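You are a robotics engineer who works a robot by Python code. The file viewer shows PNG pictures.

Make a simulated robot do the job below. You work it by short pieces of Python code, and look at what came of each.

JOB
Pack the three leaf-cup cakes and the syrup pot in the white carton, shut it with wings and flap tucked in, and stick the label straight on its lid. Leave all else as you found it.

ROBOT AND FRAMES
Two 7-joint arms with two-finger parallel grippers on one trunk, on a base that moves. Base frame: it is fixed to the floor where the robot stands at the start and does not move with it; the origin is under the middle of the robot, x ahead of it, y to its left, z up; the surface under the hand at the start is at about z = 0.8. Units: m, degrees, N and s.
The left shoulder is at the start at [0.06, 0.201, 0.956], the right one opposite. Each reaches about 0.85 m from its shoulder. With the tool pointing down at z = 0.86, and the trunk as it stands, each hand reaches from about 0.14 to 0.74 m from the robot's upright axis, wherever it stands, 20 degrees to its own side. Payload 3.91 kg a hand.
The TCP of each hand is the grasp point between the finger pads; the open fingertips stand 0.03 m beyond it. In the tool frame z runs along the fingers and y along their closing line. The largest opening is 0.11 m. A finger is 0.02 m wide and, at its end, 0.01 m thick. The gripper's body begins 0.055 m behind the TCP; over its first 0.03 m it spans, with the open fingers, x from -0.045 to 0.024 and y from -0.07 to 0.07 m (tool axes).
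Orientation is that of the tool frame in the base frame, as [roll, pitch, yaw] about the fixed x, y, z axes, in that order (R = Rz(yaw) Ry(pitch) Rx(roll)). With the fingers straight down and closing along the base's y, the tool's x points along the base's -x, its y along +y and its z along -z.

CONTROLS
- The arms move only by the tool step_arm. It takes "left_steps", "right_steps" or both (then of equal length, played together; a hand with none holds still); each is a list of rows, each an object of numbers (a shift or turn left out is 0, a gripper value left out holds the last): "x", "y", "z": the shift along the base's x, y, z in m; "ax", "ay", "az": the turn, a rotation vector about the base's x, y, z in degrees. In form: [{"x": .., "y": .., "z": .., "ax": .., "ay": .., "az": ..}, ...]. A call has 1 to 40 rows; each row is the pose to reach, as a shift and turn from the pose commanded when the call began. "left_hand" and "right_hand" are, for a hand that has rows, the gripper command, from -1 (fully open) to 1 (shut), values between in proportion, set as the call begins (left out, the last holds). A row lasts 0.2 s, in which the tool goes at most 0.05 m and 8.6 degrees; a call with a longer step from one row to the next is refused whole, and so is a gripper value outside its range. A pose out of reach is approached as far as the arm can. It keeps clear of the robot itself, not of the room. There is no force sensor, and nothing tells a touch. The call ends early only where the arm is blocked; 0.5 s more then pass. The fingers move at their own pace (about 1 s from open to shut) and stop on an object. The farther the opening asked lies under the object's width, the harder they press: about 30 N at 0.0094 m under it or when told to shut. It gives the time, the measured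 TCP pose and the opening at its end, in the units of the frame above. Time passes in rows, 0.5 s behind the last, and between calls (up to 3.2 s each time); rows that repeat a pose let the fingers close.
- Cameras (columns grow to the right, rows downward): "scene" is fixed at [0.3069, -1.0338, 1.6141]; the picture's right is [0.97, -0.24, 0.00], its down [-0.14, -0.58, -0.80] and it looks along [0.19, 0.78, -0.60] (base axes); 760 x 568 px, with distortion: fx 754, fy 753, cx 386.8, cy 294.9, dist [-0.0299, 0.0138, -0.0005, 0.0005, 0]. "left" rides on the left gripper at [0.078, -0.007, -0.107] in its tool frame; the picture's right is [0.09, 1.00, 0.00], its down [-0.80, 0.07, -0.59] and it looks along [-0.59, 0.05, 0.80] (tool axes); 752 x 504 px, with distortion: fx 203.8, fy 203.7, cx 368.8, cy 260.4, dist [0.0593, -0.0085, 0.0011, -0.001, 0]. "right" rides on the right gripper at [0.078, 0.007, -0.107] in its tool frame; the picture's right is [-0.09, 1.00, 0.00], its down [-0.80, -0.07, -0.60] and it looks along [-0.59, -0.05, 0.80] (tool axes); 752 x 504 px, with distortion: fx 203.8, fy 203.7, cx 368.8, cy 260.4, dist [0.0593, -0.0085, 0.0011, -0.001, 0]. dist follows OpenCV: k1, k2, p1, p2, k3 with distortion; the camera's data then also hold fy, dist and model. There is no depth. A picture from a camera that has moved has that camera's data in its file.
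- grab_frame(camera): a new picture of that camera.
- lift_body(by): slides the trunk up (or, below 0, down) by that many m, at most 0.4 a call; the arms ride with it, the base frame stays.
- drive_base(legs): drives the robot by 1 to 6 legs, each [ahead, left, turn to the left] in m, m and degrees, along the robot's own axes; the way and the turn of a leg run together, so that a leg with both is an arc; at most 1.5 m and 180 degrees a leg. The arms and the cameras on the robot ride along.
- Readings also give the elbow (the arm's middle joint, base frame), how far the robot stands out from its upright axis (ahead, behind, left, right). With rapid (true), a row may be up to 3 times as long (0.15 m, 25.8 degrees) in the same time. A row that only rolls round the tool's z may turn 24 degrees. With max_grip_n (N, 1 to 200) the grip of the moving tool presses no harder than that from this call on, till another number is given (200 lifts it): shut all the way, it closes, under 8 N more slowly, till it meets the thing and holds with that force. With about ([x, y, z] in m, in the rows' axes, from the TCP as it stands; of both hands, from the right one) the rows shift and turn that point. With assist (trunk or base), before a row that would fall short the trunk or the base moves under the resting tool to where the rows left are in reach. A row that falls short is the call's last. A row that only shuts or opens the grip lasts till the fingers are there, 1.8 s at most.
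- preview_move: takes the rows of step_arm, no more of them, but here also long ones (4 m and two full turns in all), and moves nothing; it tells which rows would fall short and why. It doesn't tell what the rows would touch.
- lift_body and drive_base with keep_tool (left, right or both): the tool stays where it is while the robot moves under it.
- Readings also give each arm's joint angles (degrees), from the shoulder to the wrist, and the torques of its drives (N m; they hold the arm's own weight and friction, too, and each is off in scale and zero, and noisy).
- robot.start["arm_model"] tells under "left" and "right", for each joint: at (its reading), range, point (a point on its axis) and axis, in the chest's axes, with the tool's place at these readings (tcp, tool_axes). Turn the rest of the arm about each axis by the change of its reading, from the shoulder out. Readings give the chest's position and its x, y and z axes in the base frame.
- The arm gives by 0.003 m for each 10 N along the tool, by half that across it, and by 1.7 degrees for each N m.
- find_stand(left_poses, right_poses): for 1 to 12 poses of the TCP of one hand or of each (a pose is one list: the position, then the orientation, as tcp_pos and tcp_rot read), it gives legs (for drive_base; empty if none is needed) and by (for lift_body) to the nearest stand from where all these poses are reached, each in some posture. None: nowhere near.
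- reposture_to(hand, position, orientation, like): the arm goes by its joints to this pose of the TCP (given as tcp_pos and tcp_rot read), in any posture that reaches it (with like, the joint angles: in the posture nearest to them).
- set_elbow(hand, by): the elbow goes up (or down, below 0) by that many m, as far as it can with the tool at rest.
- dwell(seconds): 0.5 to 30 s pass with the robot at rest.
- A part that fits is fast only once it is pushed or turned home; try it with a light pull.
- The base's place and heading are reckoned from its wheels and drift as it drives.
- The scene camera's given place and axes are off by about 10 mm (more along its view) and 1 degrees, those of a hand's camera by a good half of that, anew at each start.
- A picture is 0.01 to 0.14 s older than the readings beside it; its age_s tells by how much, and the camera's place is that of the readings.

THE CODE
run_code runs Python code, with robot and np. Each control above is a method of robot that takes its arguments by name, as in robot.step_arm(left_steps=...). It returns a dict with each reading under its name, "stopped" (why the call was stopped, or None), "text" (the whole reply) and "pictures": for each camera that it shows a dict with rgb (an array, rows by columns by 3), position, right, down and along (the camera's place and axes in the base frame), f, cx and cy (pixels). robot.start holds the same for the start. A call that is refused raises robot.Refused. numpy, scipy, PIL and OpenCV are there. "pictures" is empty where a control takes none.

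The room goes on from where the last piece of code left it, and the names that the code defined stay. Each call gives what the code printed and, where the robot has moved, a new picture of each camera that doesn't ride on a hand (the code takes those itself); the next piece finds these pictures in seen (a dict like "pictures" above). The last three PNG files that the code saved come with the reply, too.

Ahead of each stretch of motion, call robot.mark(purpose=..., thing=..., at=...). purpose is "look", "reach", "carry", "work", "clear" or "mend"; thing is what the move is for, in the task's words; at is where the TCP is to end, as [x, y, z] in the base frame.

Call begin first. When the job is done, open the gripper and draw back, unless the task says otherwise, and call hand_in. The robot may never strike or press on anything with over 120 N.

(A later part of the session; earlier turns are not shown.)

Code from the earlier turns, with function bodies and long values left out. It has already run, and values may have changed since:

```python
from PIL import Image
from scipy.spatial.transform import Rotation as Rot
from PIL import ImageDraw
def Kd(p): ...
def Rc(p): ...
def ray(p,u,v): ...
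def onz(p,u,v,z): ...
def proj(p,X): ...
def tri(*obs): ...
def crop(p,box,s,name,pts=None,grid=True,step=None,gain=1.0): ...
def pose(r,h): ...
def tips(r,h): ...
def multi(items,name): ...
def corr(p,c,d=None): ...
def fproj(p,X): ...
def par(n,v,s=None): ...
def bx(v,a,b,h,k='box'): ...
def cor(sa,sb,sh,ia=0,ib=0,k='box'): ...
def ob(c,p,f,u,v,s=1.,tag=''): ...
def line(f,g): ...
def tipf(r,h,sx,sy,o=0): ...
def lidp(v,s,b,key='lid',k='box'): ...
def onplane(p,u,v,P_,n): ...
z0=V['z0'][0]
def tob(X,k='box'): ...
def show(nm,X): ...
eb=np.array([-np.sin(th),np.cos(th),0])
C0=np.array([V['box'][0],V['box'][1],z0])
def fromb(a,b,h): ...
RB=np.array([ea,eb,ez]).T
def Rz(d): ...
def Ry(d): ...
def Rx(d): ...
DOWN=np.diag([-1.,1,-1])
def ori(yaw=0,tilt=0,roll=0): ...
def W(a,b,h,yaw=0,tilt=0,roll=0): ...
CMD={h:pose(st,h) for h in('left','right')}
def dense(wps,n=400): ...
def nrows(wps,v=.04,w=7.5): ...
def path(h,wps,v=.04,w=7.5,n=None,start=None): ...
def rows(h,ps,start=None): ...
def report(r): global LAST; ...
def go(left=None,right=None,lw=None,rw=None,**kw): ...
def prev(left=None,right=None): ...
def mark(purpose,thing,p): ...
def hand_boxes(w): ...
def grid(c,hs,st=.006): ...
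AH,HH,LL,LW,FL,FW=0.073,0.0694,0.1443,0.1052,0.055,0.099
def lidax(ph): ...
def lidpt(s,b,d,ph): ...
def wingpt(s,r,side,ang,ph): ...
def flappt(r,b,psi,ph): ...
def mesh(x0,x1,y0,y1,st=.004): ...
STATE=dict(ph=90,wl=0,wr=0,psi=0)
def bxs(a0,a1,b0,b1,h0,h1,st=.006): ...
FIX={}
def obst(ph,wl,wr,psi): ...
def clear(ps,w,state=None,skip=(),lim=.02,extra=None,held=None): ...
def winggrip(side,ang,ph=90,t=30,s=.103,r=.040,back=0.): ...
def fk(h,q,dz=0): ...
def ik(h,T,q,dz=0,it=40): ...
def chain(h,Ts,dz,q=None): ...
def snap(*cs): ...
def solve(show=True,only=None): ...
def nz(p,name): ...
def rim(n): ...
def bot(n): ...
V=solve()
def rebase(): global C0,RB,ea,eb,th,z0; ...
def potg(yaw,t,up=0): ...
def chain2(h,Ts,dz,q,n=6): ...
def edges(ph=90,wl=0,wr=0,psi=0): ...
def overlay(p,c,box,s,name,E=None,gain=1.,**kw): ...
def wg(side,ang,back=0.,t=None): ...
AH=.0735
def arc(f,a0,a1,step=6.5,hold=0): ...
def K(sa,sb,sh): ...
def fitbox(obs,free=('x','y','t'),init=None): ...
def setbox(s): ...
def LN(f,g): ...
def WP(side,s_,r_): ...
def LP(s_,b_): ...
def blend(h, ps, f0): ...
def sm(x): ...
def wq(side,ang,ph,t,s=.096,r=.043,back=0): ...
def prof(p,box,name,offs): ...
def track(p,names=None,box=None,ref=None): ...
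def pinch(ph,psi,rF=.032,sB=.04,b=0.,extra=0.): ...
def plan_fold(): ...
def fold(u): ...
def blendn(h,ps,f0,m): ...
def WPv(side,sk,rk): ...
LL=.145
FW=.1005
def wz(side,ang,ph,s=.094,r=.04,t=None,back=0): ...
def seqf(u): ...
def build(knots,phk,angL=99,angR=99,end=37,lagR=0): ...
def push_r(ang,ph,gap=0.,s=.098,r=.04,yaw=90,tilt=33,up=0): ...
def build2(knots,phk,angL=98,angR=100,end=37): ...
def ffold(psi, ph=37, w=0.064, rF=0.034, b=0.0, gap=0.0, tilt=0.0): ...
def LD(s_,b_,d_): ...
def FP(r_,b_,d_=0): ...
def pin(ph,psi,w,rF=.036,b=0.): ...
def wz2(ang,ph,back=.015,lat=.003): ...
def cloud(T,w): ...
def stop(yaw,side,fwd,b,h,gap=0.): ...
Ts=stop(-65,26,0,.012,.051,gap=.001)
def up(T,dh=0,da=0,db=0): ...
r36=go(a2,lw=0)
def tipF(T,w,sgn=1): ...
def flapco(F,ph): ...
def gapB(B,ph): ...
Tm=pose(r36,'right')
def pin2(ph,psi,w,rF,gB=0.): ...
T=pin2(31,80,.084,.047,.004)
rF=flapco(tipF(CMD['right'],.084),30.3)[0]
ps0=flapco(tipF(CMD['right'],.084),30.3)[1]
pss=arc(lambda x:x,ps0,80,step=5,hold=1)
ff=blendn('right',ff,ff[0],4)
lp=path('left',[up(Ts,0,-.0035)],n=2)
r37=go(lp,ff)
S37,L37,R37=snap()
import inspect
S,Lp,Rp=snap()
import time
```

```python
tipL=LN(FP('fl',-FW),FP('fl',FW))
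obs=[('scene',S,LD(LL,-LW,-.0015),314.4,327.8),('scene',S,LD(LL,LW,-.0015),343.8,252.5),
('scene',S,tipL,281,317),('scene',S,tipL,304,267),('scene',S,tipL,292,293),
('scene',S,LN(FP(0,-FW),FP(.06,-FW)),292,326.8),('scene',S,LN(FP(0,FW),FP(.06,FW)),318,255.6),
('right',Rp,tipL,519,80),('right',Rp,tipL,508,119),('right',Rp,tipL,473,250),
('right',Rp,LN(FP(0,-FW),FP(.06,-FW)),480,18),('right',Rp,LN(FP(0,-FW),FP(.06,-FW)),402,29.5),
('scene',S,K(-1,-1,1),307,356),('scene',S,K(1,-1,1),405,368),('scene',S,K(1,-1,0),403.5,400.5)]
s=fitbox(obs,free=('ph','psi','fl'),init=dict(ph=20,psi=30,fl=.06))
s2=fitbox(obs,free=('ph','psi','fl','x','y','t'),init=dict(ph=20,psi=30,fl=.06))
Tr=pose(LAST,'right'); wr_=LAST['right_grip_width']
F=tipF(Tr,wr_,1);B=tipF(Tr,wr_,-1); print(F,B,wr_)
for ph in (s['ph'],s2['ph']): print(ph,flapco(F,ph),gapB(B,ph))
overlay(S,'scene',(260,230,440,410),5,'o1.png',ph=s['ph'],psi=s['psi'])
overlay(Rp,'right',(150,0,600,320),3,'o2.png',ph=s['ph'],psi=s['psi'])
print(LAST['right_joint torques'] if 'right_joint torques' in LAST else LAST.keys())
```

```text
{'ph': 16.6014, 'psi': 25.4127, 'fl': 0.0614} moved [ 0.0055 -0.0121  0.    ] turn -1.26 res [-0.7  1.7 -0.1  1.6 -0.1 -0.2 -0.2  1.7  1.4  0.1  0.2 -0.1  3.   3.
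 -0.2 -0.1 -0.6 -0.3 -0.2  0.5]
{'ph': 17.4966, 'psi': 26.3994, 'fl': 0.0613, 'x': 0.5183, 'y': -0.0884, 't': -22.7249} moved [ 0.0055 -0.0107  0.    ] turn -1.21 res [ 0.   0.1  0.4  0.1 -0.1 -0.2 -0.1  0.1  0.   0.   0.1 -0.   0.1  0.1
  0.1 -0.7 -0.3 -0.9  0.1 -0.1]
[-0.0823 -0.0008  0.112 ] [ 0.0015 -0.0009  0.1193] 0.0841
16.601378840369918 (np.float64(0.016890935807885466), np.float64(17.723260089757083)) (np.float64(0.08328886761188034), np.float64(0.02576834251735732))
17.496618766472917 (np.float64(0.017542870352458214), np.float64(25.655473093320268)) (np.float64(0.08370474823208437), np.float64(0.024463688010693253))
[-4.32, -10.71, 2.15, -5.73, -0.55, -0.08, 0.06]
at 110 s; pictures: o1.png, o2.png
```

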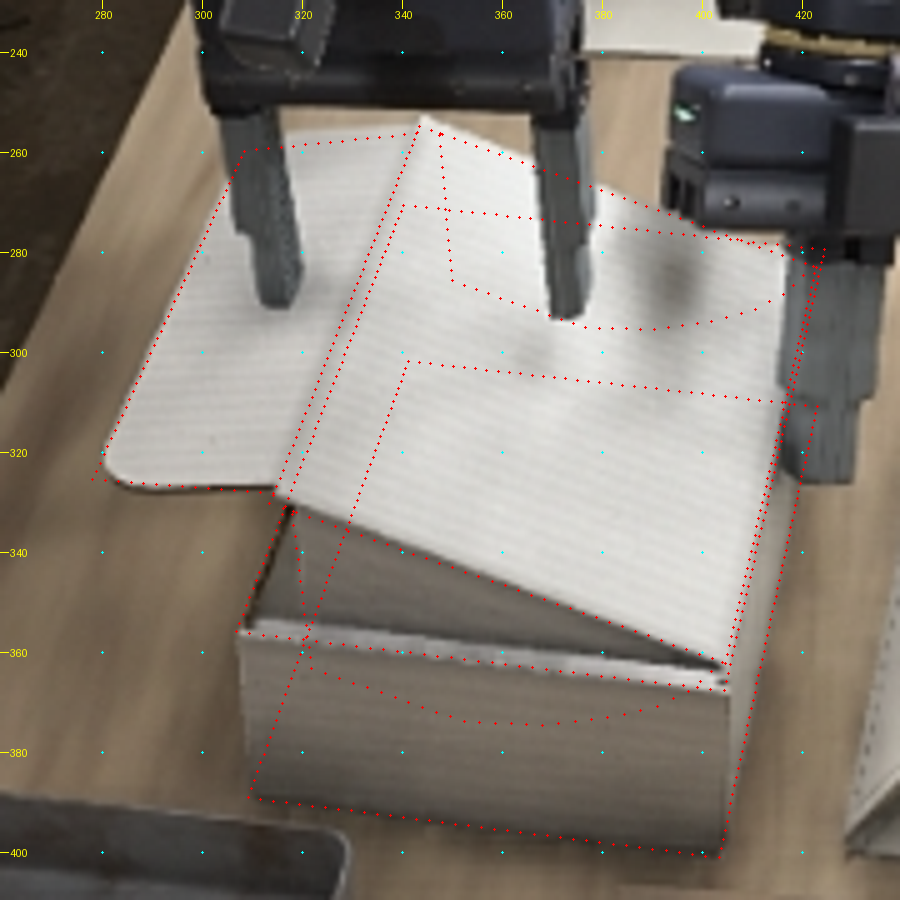

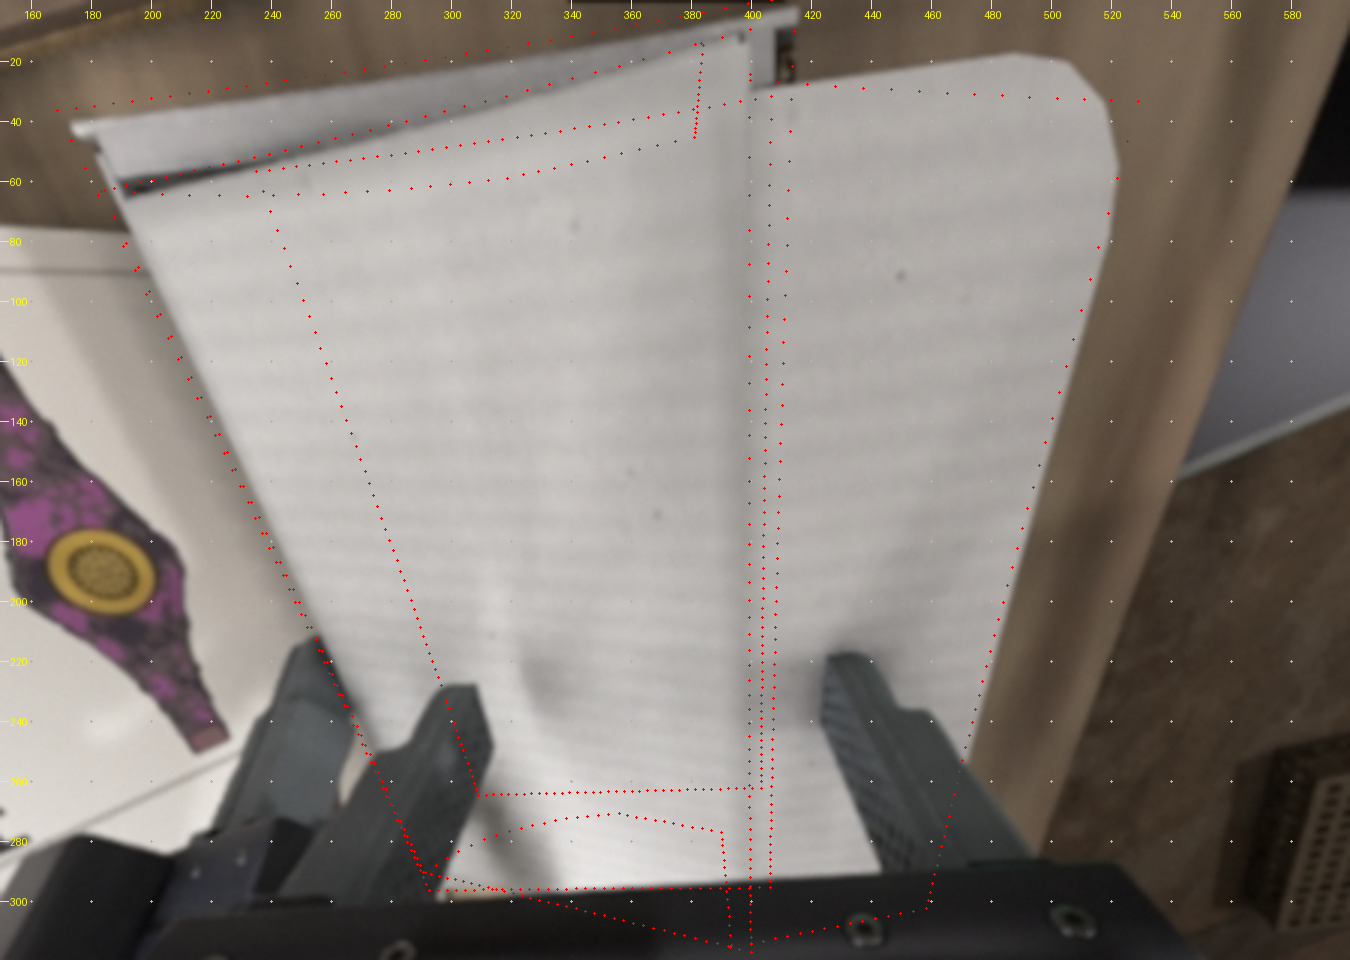

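```python
setbox(s2); FL=.0613
from scipy.optimize import brentq
def TF(Fa,Fh,t,w,b):
    Rb=Ry(-t)@Rz(90)@DOWN
    return fromb(*(np.array([Fa,b,Fh])-Rb@[0,w/2,.03])),RB@Rb
def edge(ph,psi,w,dl=.008,gB=.002,b=.008,gap=0.,info=False):
    a=np.radians(psi); T=np.array([LL+FL*np.cos(a)+.0015*np.sin(a),FL*np.sin(a)-.0015*np.cos(a)])
    th=brentq(lambda x:T[1]+dl*np.cos(x)+(gap-w)*np.sin(x)+.0015+gB,-.5,1.4)
    F=T+dl*np.array([-np.sin(th),np.cos(th)])+gap*np.array([np.cos(th),np.sin(th)])
    X=lidpt(F[0],b,F[1],ph)
    if info: print('ph %.1f psi %.0f th %.1f t %.1f F'%(ph,psi,np.degrees(th),np.degrees(th)-ph),X[[0,2]],'sB %.3f'%(F[0]-w*np.cos(th)),'low %.4f'%(X[2]-.01*max(0,np.sin(th-np.radians(ph)))))
    return TF(X[0],X[2],np.degrees(th)-ph,w,b)
Tl=pose(LAST,'left'); cl=cloud(Tl,0.)
m=(cl[:,2]<.071)&(cl[:,0]<cl[cl[:,2]<.071,0].min()+.001); print('backstop contact',cl[m])
print(tipF(CMD['right'],.084),tipF(TF(-.08,.11,5,.084,0),.084),tipF(TF(-.08,.11,5,.084,0),.084,-1))
for w in(.085,.095,.105):
    print('w',w)
    ps=[edge(np.interp(p,[22,106],[18,31]),p,w,info=True) for p in(22,40,60,80,95,106)]
    clear(ps,w,skip=('lid','flap','wl','wr'),extra={'lefthand':cl},lim=.03)
```

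```text
backstop contact [[0.0721 0.0229 0.0638]
 [0.0721 0.0191 0.056 ]
 [0.0721 0.0153 0.0482]]
[-0.0812 -0.0013  0.1114] [-0.08 -0.    0.11] [ 0.0037 -0.      0.1173]
w 0.085
ph 18.0 psi 22 th 22.5 t 4.5 F [-0.125   0.1035] sB 0.121 low 0.1027
ph 20.8 psi 40 th 34.7 t 13.9 F [-0.1185  0.0943] sB 0.118 low 0.0919
ph 23.9 psi 60 th 46.2 t 22.3 F [-0.1064  0.0858] sB 0.112 low 0.0820
ph 27.0 psi 80 th 53.5 t 26.6 F [-0.0902  0.0799] sB 0.100 low 0.0755
ph 29.3 psi 95 th 54.6 t 25.3 F [-0.0761  0.0779] sB 0.085 low 0.0736
ph 31.0 psi 106 th 52.8 t 21.8 F [-0.0651  0.0778] sB 0.072 low 0.0741
clear [((0.0047, 5), ('tip', 'walls')), ((0.005, 5), ('fing', 'lefthand')), ((0.0097, 5), ('tip', 'lefthand')), ((0.0199, 5), ('body', 'lefthand')), ((0.0293, 5), ('fing', 'walls'))]
w 0.095
ph 18.0 psi 22 th 20.1 t 2.1 F [-0.1254  0.1034] sB 0.110 low 0.1031
ph 20.8 psi 40 th 30.8 t 10.0 F [-0.1191  0.0942] sB 0.107 low 0.0925
ph 23.9 psi 60 th 40.7 t 16.8 F [-0.1072  0.0855] sB 0.100 low 0.0826
ph 27.0 psi 80 th 46.7 t 19.7 F [-0.0911  0.0796] sB 0.086 low 0.0762
ph 29.3 psi 95 th 47.5 t 18.3 F [-0.077   0.0775] sB 0.071 low 0.0744
ph 31.0 psi 106 th 46.0 t 15.0 F [-0.066   0.0775] sB 0.058 low 0.0749
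clear [((-0.0037, 5), ('fing', 'lefthand')), ((0.0038, 5), ('body', 'lefthand')), ((0.0056, 5), ('tip', 'walls')), ((0.0096, 4), ('tip', 'lefthand')), ((0.0255, 5), ('back', 'lefthand'))]
w 0.105
ph 18.0 psi 22 th 18.1 t 0.1 F [-0.1256  0.1034] sB 0.100 low 0.1034
ph 20.8 psi 40 th 27.7 t 6.9 F [-0.1195  0.0942] sB 0.096 low 0.0930
ph 23.9 psi 60 th 36.4 t 12.5 F [-0.1078  0.0854] sB 0.088 low 0.0832
ph 27.0 psi 80 th 41.5 t 14.5 F [-0.0918  0.0794] sB 0.073 low 0.0769
ph 29.3 psi 95 th 42.3 t 13.0 F [-0.0777  0.0773] sB 0.058 low 0.0751
ph 31.0 psi 106 th 41.0 t 10.0 F [-0.0667  0.0774] sB 0.045 low 0.0756
clear [((-0.0074, 5), ('fing', 'lefthand')), ((-0.0049, 5), ('body', 'lefthand')), ((0.0065, 5), ('tip', 'walls')), ((0.0117, 3), ('tip', 'lefthand')), ((0.0127, 5), ('back', 'lefthand'))]
at 110 s; pictures: none, as the robot has not moved
```

```python
for w in(.078,.084):
  for b in(.0,.008,.014):
    ps=[edge(np.interp(p,[22,106],[18,31]),p,w,dl=.007,b=b) for p in(22,40,60,80,95,106)]
    print(w,b,end=' '); clear(ps,w,skip=('lid','flap','wl','wr'),extra={'lefthand':cl},lim=.02)
def plot(sets,name,lim=((-.2,.22),(-.15,.25),(0,.36))):
    sc=1500; Wd=int((lim[0][1]-lim[0][0])*sc); H1=int((lim[2][1]-lim[2][0])*sc); H2=int((lim[1][1]-lim[1][0])*sc)
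    im=Image.new('RGB',(2*Wd,max(H1,H2)),'white'); d=ImageDraw.Draw(im)
    for X,c in sets:
        for a,b,h in X:
            x=(a-lim[0][0])*sc
            if 0<=x<Wd:
                d.point([x,(lim[2][1]-h)*sc],fill=c); d.point([x+1,(lim[2][1]-h)*sc],fill=c)
                d.point([Wd+x,(lim[1][1]-b)*sc],fill=c); d.point([Wd+x+1,(lim[1][1]-b)*sc],fill=c)
    im.save(name)
O=obst(31,90,90,106)
plot([(FIX['walls'],'gray'),(O['lid'],'green'),(O['flap'],'green'),(cl,'blue'),(cloud(edge(31,106,.084),.084),'red')]+[(v,'orange') for k,v in FIX.items() if k.startswith('sign')],'p.png')
```

```text
0.078 0.0 clear [((0.0051, 5), ('tip', 'walls')), ((0.0199, 5), ('fing', 'lefthand'))]
0.078 0.008 clear [((0.0051, 5), ('tip', 'walls')), ((0.0161, 5), ('tip', 'lefthand')), ((0.0169, 5), ('fing', 'lefthand'))]
0.078 0.014 clear [((0.0051, 5), ('tip', 'walls')), ((0.0133, 5), ('tip', 'lefthand')), ((0.0144, 5), ('fing', 'lefthand'))]
0.084 0.0 clear [((0.0056, 5), ('tip', 'walls')), ((0.0104, 5), ('fing', 'lefthand')), ((0.0152, 5), ('tip', 'lefthand'))]
0.084 0.008 clear [((0.0056, 5), ('tip', 'walls')), ((0.006, 5), ('fing', 'lefthand')), ((0.0107, 5), ('tip', 'lefthand'))]
0.084 0.014 clear [((0.0045, 5), ('fing', 'lefthand')), ((0.0056, 5), ('tip', 'walls')), ((0.007, 5), ('tip', 'lefthand')), ((0.0194, 5), ('body', 'lefthand'))]
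at 110 s; pictures: p.png
```

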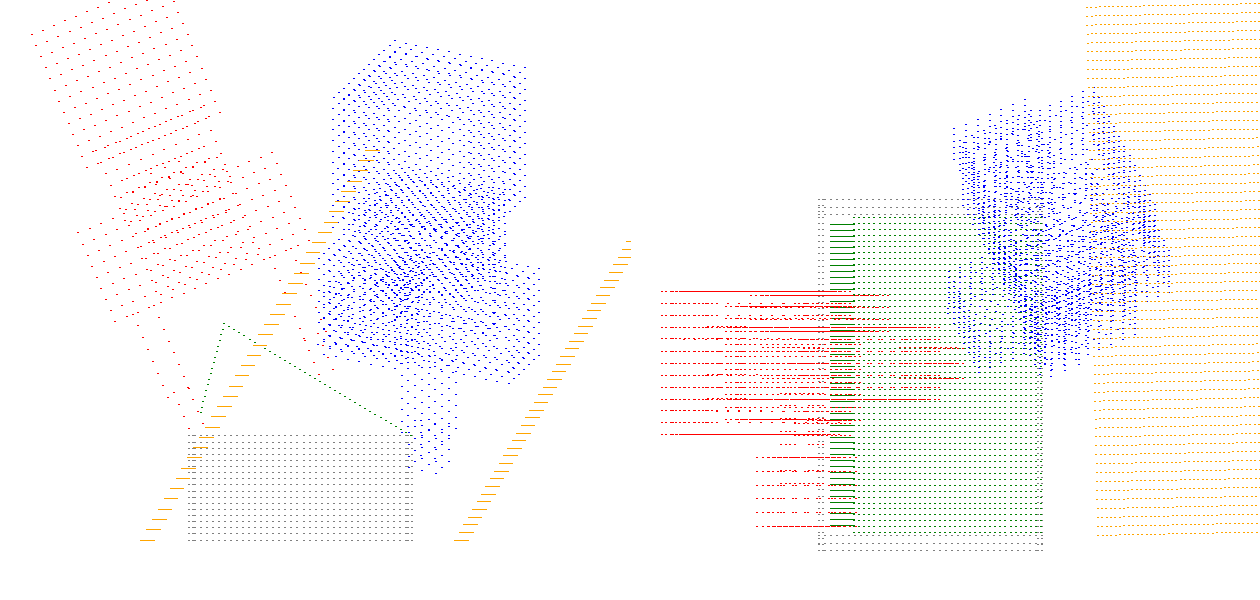

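```python
wG=.084; bG=.004
wps=[TF(-.100,.1155,1.5,wG,.001),TF(-.129,.1145,0,wG,bG),TF(-.1325,.1095,2,wG,bG),TF(-.1315,.1035,5,wG,bG)]
ps=path('right',wps,v=.016,w=5)
for T in ps: print(tipF(T,wG),tipF(T,wG,-1))
prev(right=ps)
mark('reach','flap of the carton',ps[-1][0])
r39=go(right=ps)
S39,L39,R39=snap()
multi([(S39,(260,230,440,410),4),(R39,(280,0,560,300),3)],'m39.png')
```

```text
[-0.0885 -0.0004  0.1134] [-0.0046 -0.0004  0.119 ]
[-0.1033  0.0014  0.1156] [-0.0194  0.0014  0.1175]
[-0.118   0.0031  0.1154] [-0.034   0.0031  0.1163]
[-0.1315  0.004   0.112 ] [-0.0475  0.004   0.1136]
[-0.132   0.004   0.1055] [-0.0482  0.004   0.1112]
[-0.1315  0.004   0.1035] [-0.0478  0.004   0.1108]
every row is in reach
t 111.8 stopped None
left box [0.0862 0.0242 0.0774] err [ 0.0005  0.0005 -0.0005] ang 0.4 w 0.0001 [-13.3, 81.1, 21.5, 35.6, -15.1, 73.1, -62.0]
right box [-0.0946  0.0045  0.139 ] err [-0.0023  0.0005  0.002 ] ang 0.2 w 0.084 [-9.9, 39.7, 22.3, 104.8, -45.4, 54.7, -7.1]
at 112 s; pictures: scene, m39.png
```

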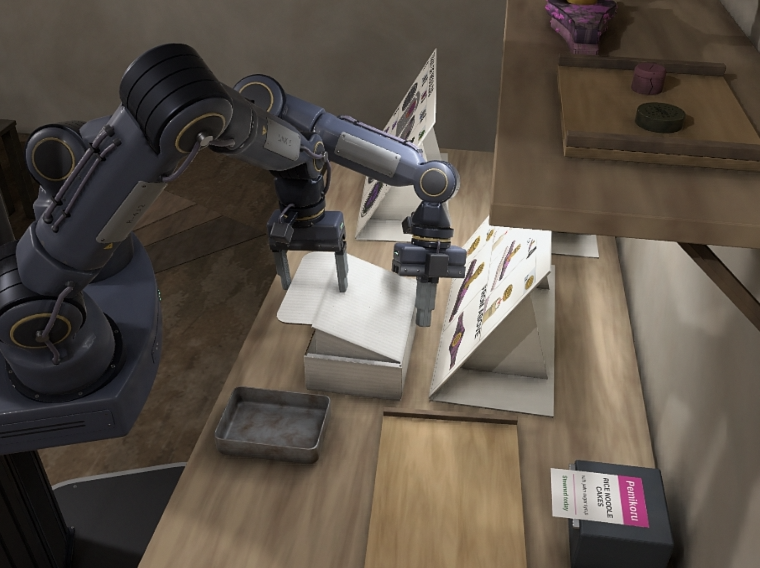

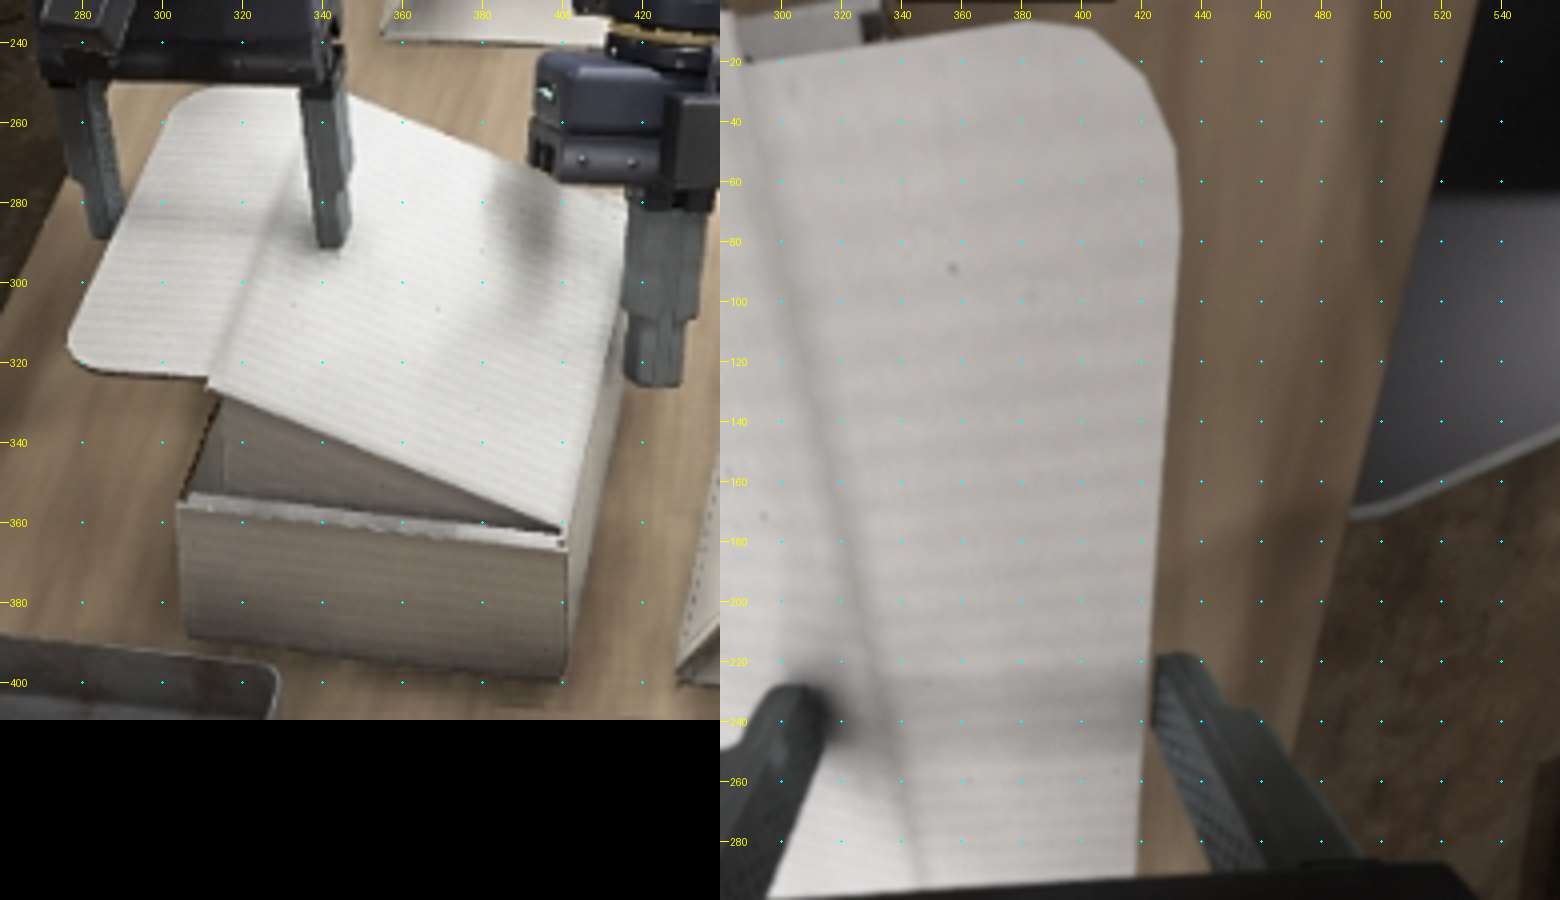

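```python
multi([(S39,(270,240,355,395),6),(S39,(370,340,420,410),8)],'m39a.png')
crop(R39,(60,0,460,300),3,'m39b.png')
crop(L39,(280,0,520,300),4,'m39c.png')
print(r39['right_joint torques'],r39['left_joint torques'])
```

```text
[-3.93, -9.6, 2.09, -4.06, -0.21, 0.16, 0.08] [-5.99, -19.07, 5.42, -3.49, 0.55, 0.08, -0.15]
at 112 s; pictures: m39a.png, m39b.png, m39c.png
```

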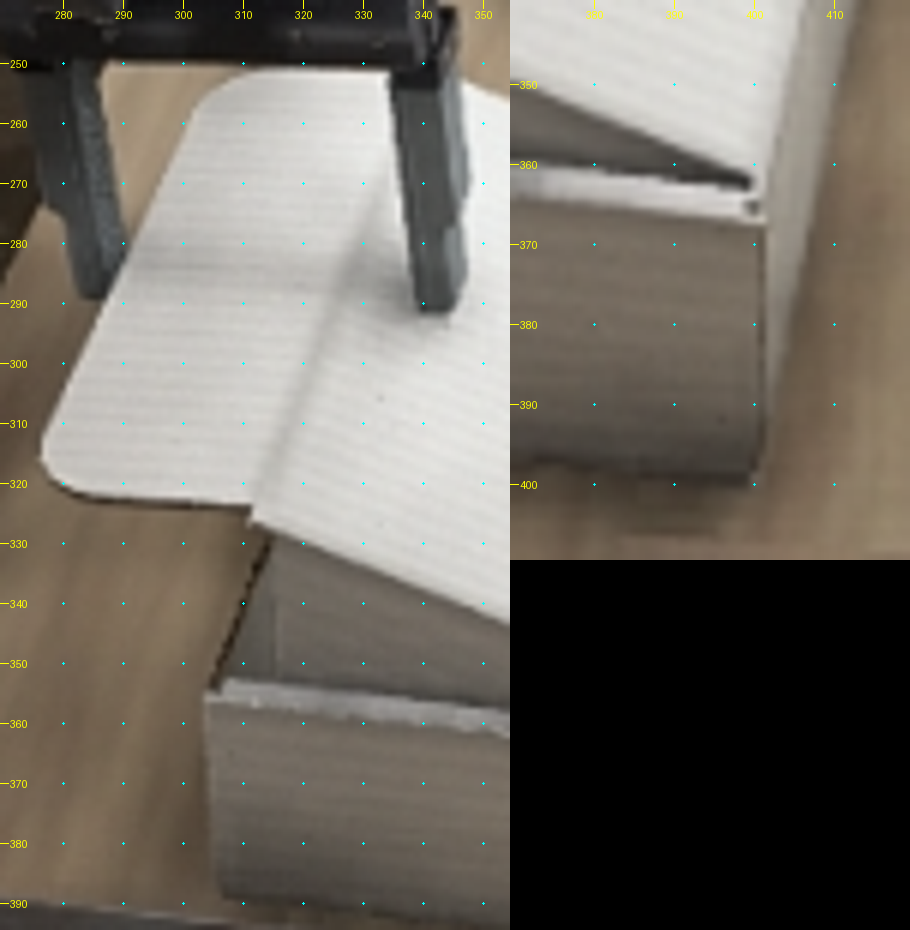

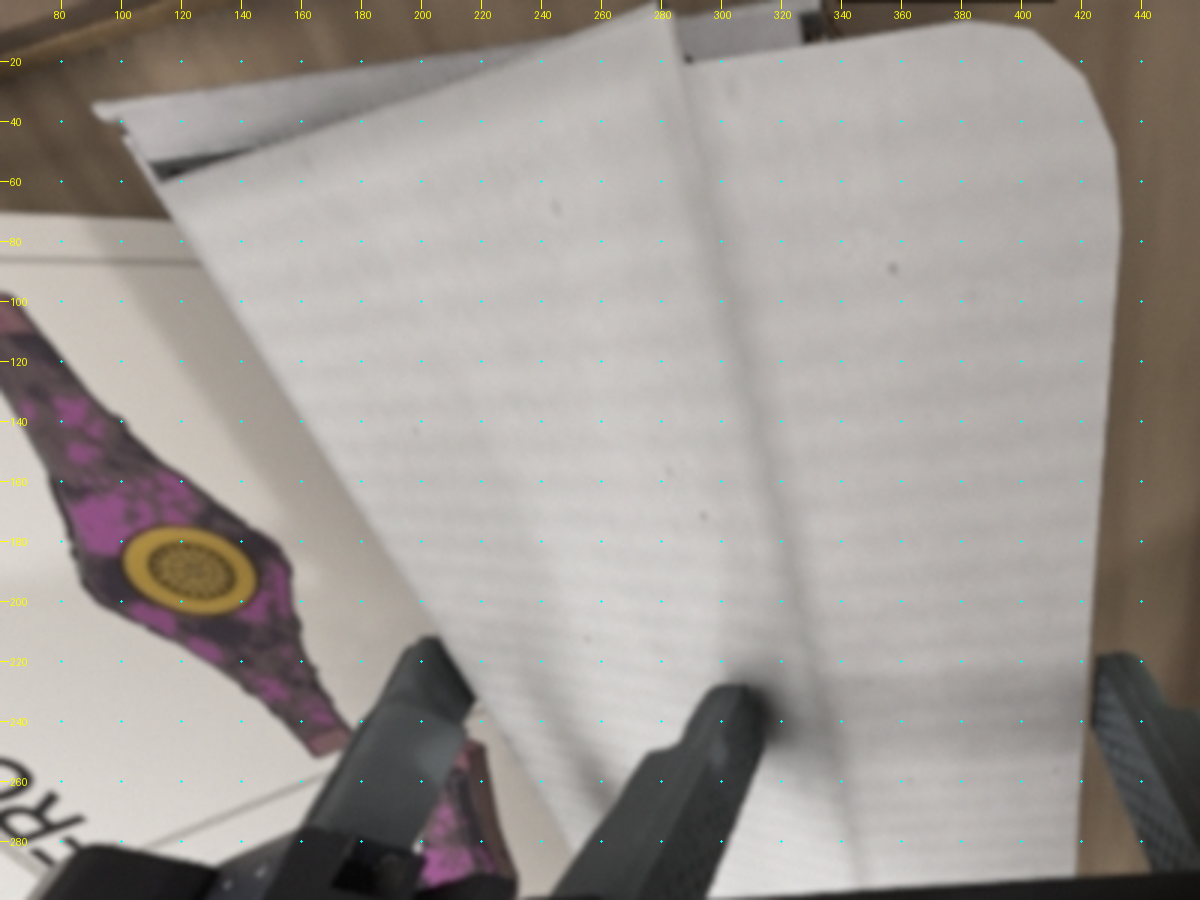

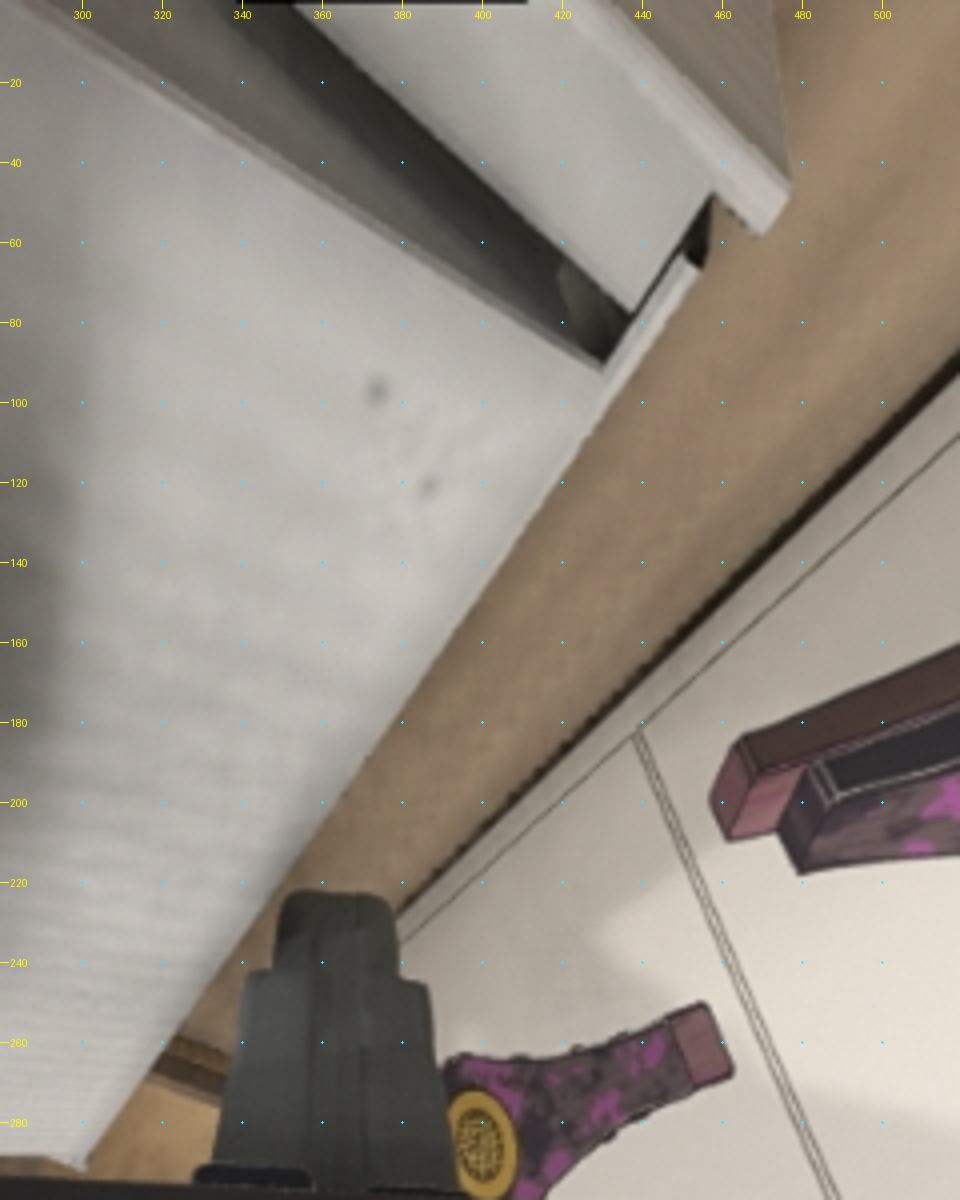

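```python
tipL=LN(FP(FL,-FW),FP(FL,FW))
obs=[('scene',S39,LD(LL,-LW,-.0015),310.8,326),
('scene',S39,tipL,277,311.5),('scene',S39,tipL,300,262),
('scene',S39,LN(FP(0,-FW),FP(.06,-FW)),288,322.2),('scene',S39,LN(FP(0,FW),FP(.06,FW)),316,250.8),
('right',R39,tipL,432.3,85),('right',R39,tipL,425.3,180),('right',R39,tipL,418.3,285),
('right',R39,LN(FP(0,-FW),FP(.06,-FW)),375,7.3),('right',R39,LN(FP(0,-FW),FP(.06,-FW)),292,21),
('right',R39,LN(LD(0,-LW,-.0015),LD(LL,-LW,-.0015)),260,6),
('scene',S39,K(-1,-1,1),303.5,355.7),('scene',S39,K(1,-1,1),401.5,367.6),('scene',S39,K(1,-1,0),400,400.2)]
s39=fitbox(obs,free=('ph','psi','x','y','t'),init=dict(ph=18,psi=20))
print('shift',(np.array([s39['x'],s39['y'],z0])-C0)@RB)
off=(np.array([s39['x'],s39['y'],z0])-C0)@RB
Tr=pose(r39,'right'); F=tipF(Tr,wG)-off; B=tipF(Tr,wG,-1)-off
Tt=flappt(FL,0,s39['psi'],s39['ph']); print('F',F,'T',Tt,'B',gapB(B,s39['ph']))
print('T in tool',(fromb(*(Tt+off))-Tr[0])@Tr[1])
```

```text
{'ph': 18.7856, 'psi': 19.9534, 'x': 0.5125, 'y': -0.0861, 't': -22.6896} moved [-0.0006 -0.0107  0.    ] turn -1.17 res [ 0.2 -0.   0.4  0.1  0.2  0.2 -0.1 -0.5 -0.6  0.5  0.7 -1.  -0.3 -0.8
 -0.9 -1.  -0.3 -0.3]
shift [-0.0062 -0.0001  0.    ]
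F [-0.1277  0.0046  0.1056] T [-0.1251  0.      0.1148] B (np.float64(0.12517495371233195), np.float64(0.0017073898231258315))
T in tool [0.0046 0.0386 0.021 ]
at 112 s; pictures: none, as the robot has not moved
```

```python
Cold=C0.copy(); setbox(s39); dC=C0-Cold
phs=lambda p:np.interp(p,[20,106],[18.8,31.5])
f1=lambda p:edge(phs(p),p,wG,dl=.0085,gB=.003,b=bG)
ps=arc(f1,20,63,step=6.5,hold=1)
ps=blendn('right',ps,f1(20),2)
Tl0=CMD['left']; pl=[(Tl0[0]+dC*k,Tl0[1]) for k in(.5,1.)]
for T in ps: print(tipF(T,wG),tipF(T,wG,-1))
prev(left=pl,right=ps)
mark('work','flap of the carton',ps[-1][0])
r40=go(left=pl,right=ps)
S40,L40,R40=snap()
print(r40['right_joint torques'],r40['left_joint torques'])
multi([(S40,(260,230,440,410),4),(R40,(280,0,560,300),3)],'m40.png')
```

```text
[-0.1249  0.0041  0.1057] [-0.0412  0.0041  0.1119]
[-0.124   0.004   0.1064] [-0.0403  0.004   0.1138]
[-0.1224  0.004   0.1033] [-0.0393  0.004   0.1153]
[-0.1203  0.004   0.1002] [-0.0379  0.004   0.1168]
[-0.1177  0.004   0.0971] [-0.0364  0.004   0.1181]
[-0.1147  0.004   0.0942] [-0.0345  0.004   0.1193]
[-0.1112  0.004   0.0914] [-0.0323  0.004   0.1203]
[-0.1073  0.004   0.0889] [-0.0297  0.004   0.1211]
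[-0.1046  0.004   0.0874] [-0.0278  0.004   0.1215]
[-0.1036  0.004   0.0869] [-0.0271  0.004   0.1216]
every row is in reach
t 114.1 stopped None
left box [0.0863 0.024  0.0775] err [ 0.0005  0.0004 -0.0004] ang 0.3 w 0.0001 [-12.8, 79.6, 21.5, 38.8, -15.1, 71.5, -61.6]
right box [-0.0781  0.005   0.1318] err [-0.0004  0.001   0.0003] ang 0.2 w 0.0837 [-23.2, 38.9, 11.4, 113.6, -68.8, 47.7, 18.1]
[-3.65, -8.65, 1.9, -5.2, -0.37, 0.21, -0.05] [-5.95, -19.04, 5.5, -3.15, 0.57, 0.19, -0.1]
at 114 s; pictures: scene, m40.png
```

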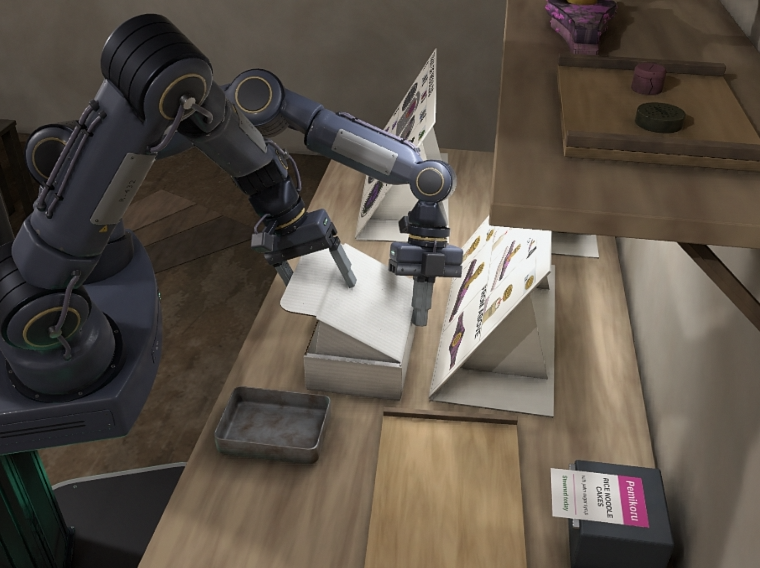

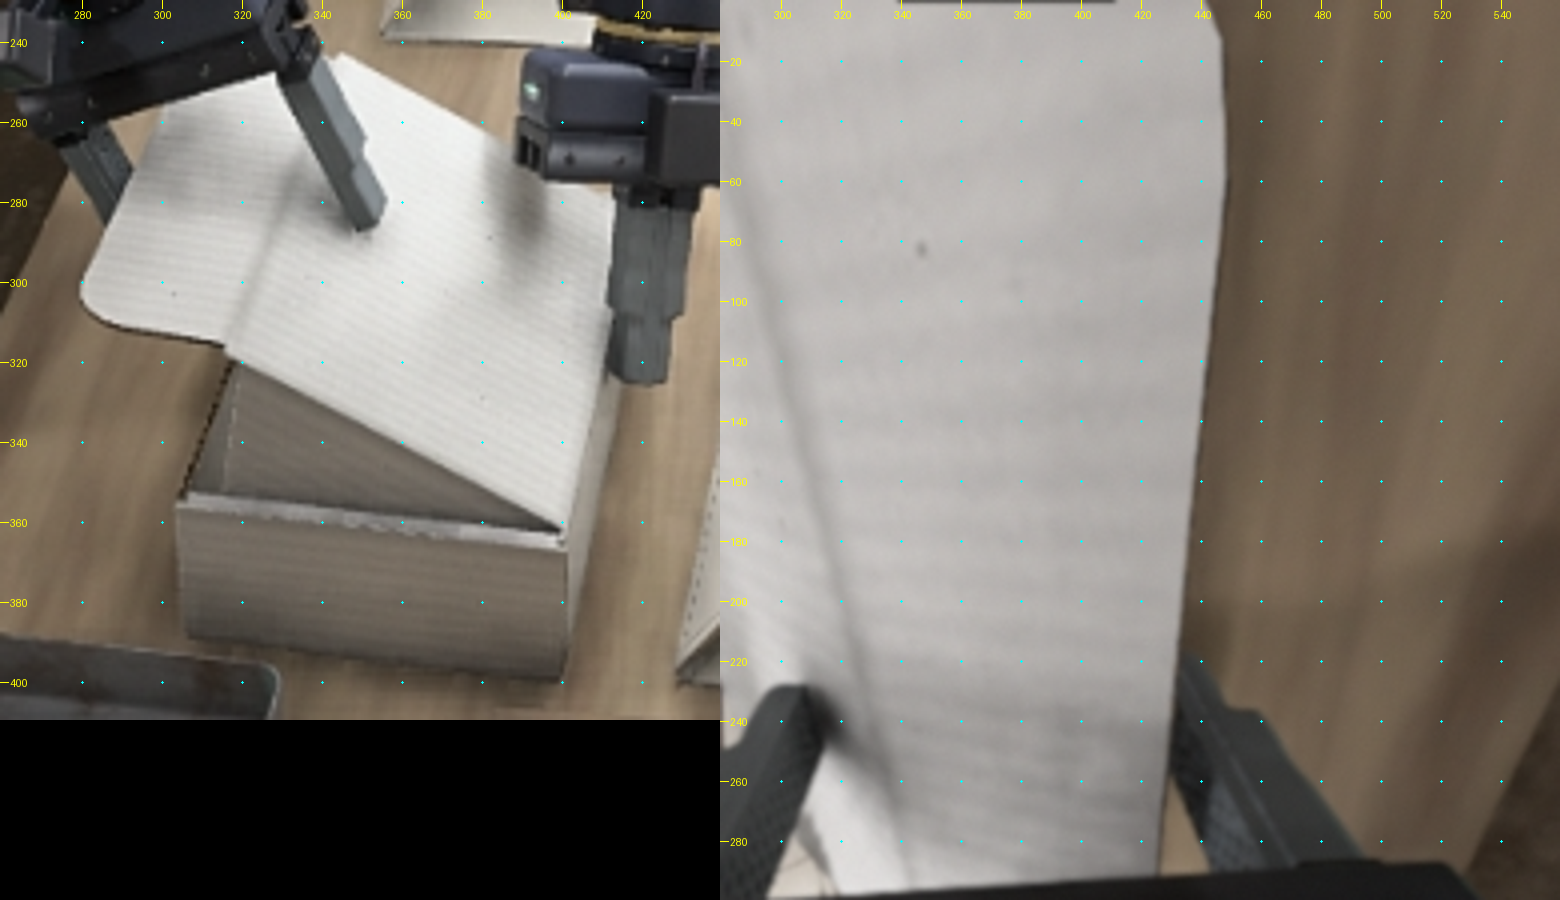

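```python
def sim2(traj,ph0,psi0,set0,P,Ttot=3.,lset=34.,every=None):
    # traj: list of (F complex, t deg, w); P: dict of arrays mu,k,tf,ea (error of the carton's place),eh
    mu,k,tf=P['mu'],P['k']*57.3,P['tf']*P['k']; n=len(mu); dt=5e-4; kc=2e4
    ph=np.full(n,np.radians(ph0)); ps=np.full(n,np.radians(psi0)); sf=np.full(n,np.radians(set0)); sl=np.full(n,np.radians(lset))
    vph=np.zeros(n);vps=np.zeros(n);u=np.zeros(n,complex);vu=np.zeros(n,complex);xb=np.zeros(n);vb=np.zeros(n);ab=np.zeros(n);aw=ph.copy()
    Fs=np.array([x[0] for x in traj]);ts=np.radians([x[1] for x in traj]);ws=np.array([x[2] for x in traj]); N=int(Ttot/dt); Nn=N+600
    ii=np.clip(np.arange(Nn)/N,0,1)*(len(traj)-1); g=np.arange(len(traj))
    Fs=np.interp(ii,g,Fs.real)+1j*np.interp(ii,g,Fs.imag); ts=np.interp(ii,g,ts); ws=np.interp(ii,g,ws)
    anc={}; log=[]; fmax=np.zeros(n); err=P['ea']+1j*P['eh']
    def con(key,V_,O,e1,l1,l2a,l2b,m):
        q=(V_-O)*np.conj(e1); x,y=q.real,q.imag
        d=np.stack([x,l1-x,y-l2a,l2b-y]); j=d.argmin(0); pen=d.min(0); on=pen>0
        if key not in anc: anc[key]=[q.copy(),j.copy(),on.copy()]
        a,j0,on0=anc[key]
        if not on.any(): anc[key]=[q,j,on]; return None
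        j=np.where(on0&on&(np.take_along_axis(d,j0[None],0)[0]<pen+.0004),j0,j); pen=np.take_along_axis(d,j[None],0)[0]
        nr=np.array([-1,1,-1j,1j])[j]; fn=kc*np.maximum(pen,0)*on
        s_=((q-a)*np.conj(1j*nr)).real; s_=np.clip(s_,-m*fn/kc,m*fn/kc)
        anc[key]=[q-s_*1j*nr,j,on]
        return (fn*nr-kc*s_*1j*nr)*e1
    for i in range(Nn):
        H=AH+xb+1j*HH; es=-np.exp(-1j*ph); C=H+LL*es; ef=es*np.exp(1j*ps)
        t=ts[i]; uu=np.exp(1j*t); zz=-1j*uu; F=Fs[i]+u+err*min(1,i/400); B=F+ws[i]*uu
        Qp=np.zeros(n);Qs=np.zeros(n);fh=np.zeros(n,complex);fb=np.zeros(n,complex); fF=np.zeros(n,complex); fB=np.zeros(n,complex)
        def app(f,X,flap):
            nonlocal Qp,Qs,fb
            Qp=Qp-(np.conj(X-H)*f).imag; fb=fb+f
            if flap: Qs=Qs+(np.conj(X-C)*f).imag
        for sg in(-1,1):
            X=C+(FL+sg*.0015j)*ef
            f=con(('T',sg),X,F,-zz,.085,0,.01,mu)
            if f is not None: app(f,X,1); fF-=f
            f=con(('Tw',sg),X,xb-.072+0j,1j,.069,0,.003,.4)
            if f is not None: app(f,X,1); fb=fb-f
        for kx,X in(('Fi',F),('Fo',F-.01*uu)):
            f=con(kx,X,C,ef,FL,-.0015,.0045,mu)
            if f is not None: app(-f,X,1); fF+=f
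            f=con(kx+'l',X,H,es,LL,-.0015,.006,mu)
            if f is not None: app(-f,X,0); fF+=f
        for kx,X in(('Bi',B),('Bo',B+.01*uu)):
            f=con(kx,X,H,es,LL,-.0015,.006,mu)
            if f is not None: app(-f,X,0); fB+=f
        X=xb-.072+.069j; f=con('W',X,C,ef,FL,-.0015,.0015,.4)
        if f is not None: app(-f,X,1); fb=fb+f
        fh=fF+fB
        sf=np.maximum(sf,.58*(ps-np.radians(14))); sl=np.maximum(sl,.58*(np.pi/2-ph-np.radians(14)))
        aw=np.clip(aw,ph-tf/50,ph+tf/50)
        Qs=Qs-k*(ps-sf)-.01*vps; Qp=Qp+k*(np.pi/2-ph-sl)-50*(ph-aw)-.04*vph
        vps+=Qs/1e-4*dt; vph+=Qp/1.2e-3*dt; ps=ps+vps*dt; ph=ph+vph*dt
        q=u*np.conj(uu); vu+=(fh-(6.7e3*q.real+3.3e3j*q.imag)*uu-60*vu)/.3*dt; u=u+vu*dt
        cap=.5*np.maximum(5-fb.imag,0); ab=np.clip(ab,xb-cap/2e4,xb+cap/2e4)
        vb+=(fb.real-2e4*(xb-ab)-P.get('bs',1)*6.7e3*np.maximum(xb,0)-40*vb)/.5*dt; xb=xb+vb*dt
        fmax=np.maximum(fmax,np.maximum(abs(fF),abs(fB)))
        if every and i%every==0: log.append((np.degrees(ph),np.degrees(ps),abs(fF),abs(fB),xb))
    Tq=(C+FL*ef-F)*np.conj(-zz)
    return dict(ph=np.degrees(ph),psi=np.degrees(ps),fmax=fmax,fF=abs(fF),fB=abs(fB),dl=Tq.real,xb=xb,set=np.degrees(sf),log=log,T=C+FL*ef-xb)
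import itertools
def PS(**kw):
    c=np.array(list(itertools.product(*kw.values()))); return {k:c[:,i] for i,k in enumerate(kw)}
def tr2(T,w):
    F=tipF(T,w); z=RB.T@T[1][:,2]; return (F[0]+1j*F[2],np.degrees(np.arctan2(z[0],-z[2])),w)
def show(P,r,keys=('ph','psi','fmax','dl')):
    for i in range(len(P['mu'])): print(' '.join('%s=%.4g'%(k,P[k][i]) for k in P),'|',' '.join('%s=%.3f'%(k,r[k][i]) if k in('dl','xb') else '%s=%.0f'%(k,r[k][i]) for k in keys))
P=PS(mu=[.3,.6,1.],k=[.008],tf=[10],ea=[-.0015,0,.0015,.004],eh=[0])
t0=time.time(); r=sim2([tr2(f1(p),wG) for p in np.r_[20,20,np.linspace(20,63,12)]],18.8,20,20,P,2.); print(time.time()-t0); show(P,r)
multi([(S40,(270,235,355,395),6),(R40,(60,0,460,300),2)],'m40a.png')
```

```text
4.014705657958984
mu=0.3 k=0.008 tf=10 ea=-0.0015 eh=0 | ph=27 psi=20 fmax=12 dl=0.054
mu=0.3 k=0.008 tf=10 ea=0 eh=0 | ph=27 psi=20 fmax=11 dl=0.056
mu=0.3 k=0.008 tf=10 ea=0.0015 eh=0 | ph=27 psi=20 fmax=11 dl=0.057
mu=0.3 k=0.008 tf=10 ea=0.004 eh=0 | ph=28 psi=20 fmax=11 dl=0.059
mu=0.6 k=0.008 tf=10 ea=-0.0015 eh=0 | ph=27 psi=20 fmax=12 dl=0.054
mu=0.6 k=0.008 tf=10 ea=0 eh=0 | ph=27 psi=20 fmax=11 dl=0.055
mu=0.6 k=0.008 tf=10 ea=0.0015 eh=0 | ph=27 psi=20 fmax=11 dl=0.057
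mu=0.6 k=0.008 tf=10 ea=0.004 eh=0 | ph=28 psi=20 fmax=11 dl=0.059
mu=1 k=0.008 tf=10 ea=-0.0015 eh=0 | ph=27 psi=20 fmax=11 dl=0.054
mu=1 k=0.008 tf=10 ea=0 eh=0 | ph=27 psi=20 fmax=11 dl=0.055
mu=1 k=0.008 tf=10 ea=0.0015 eh=0 | ph=27 psi=20 fmax=11 dl=0.057
mu=1 k=0.008 tf=10 ea=0.004 eh=0 | ph=27 psi=61 fmax=11 dl=0.014
at 114 s; pictures: m40a.png
```

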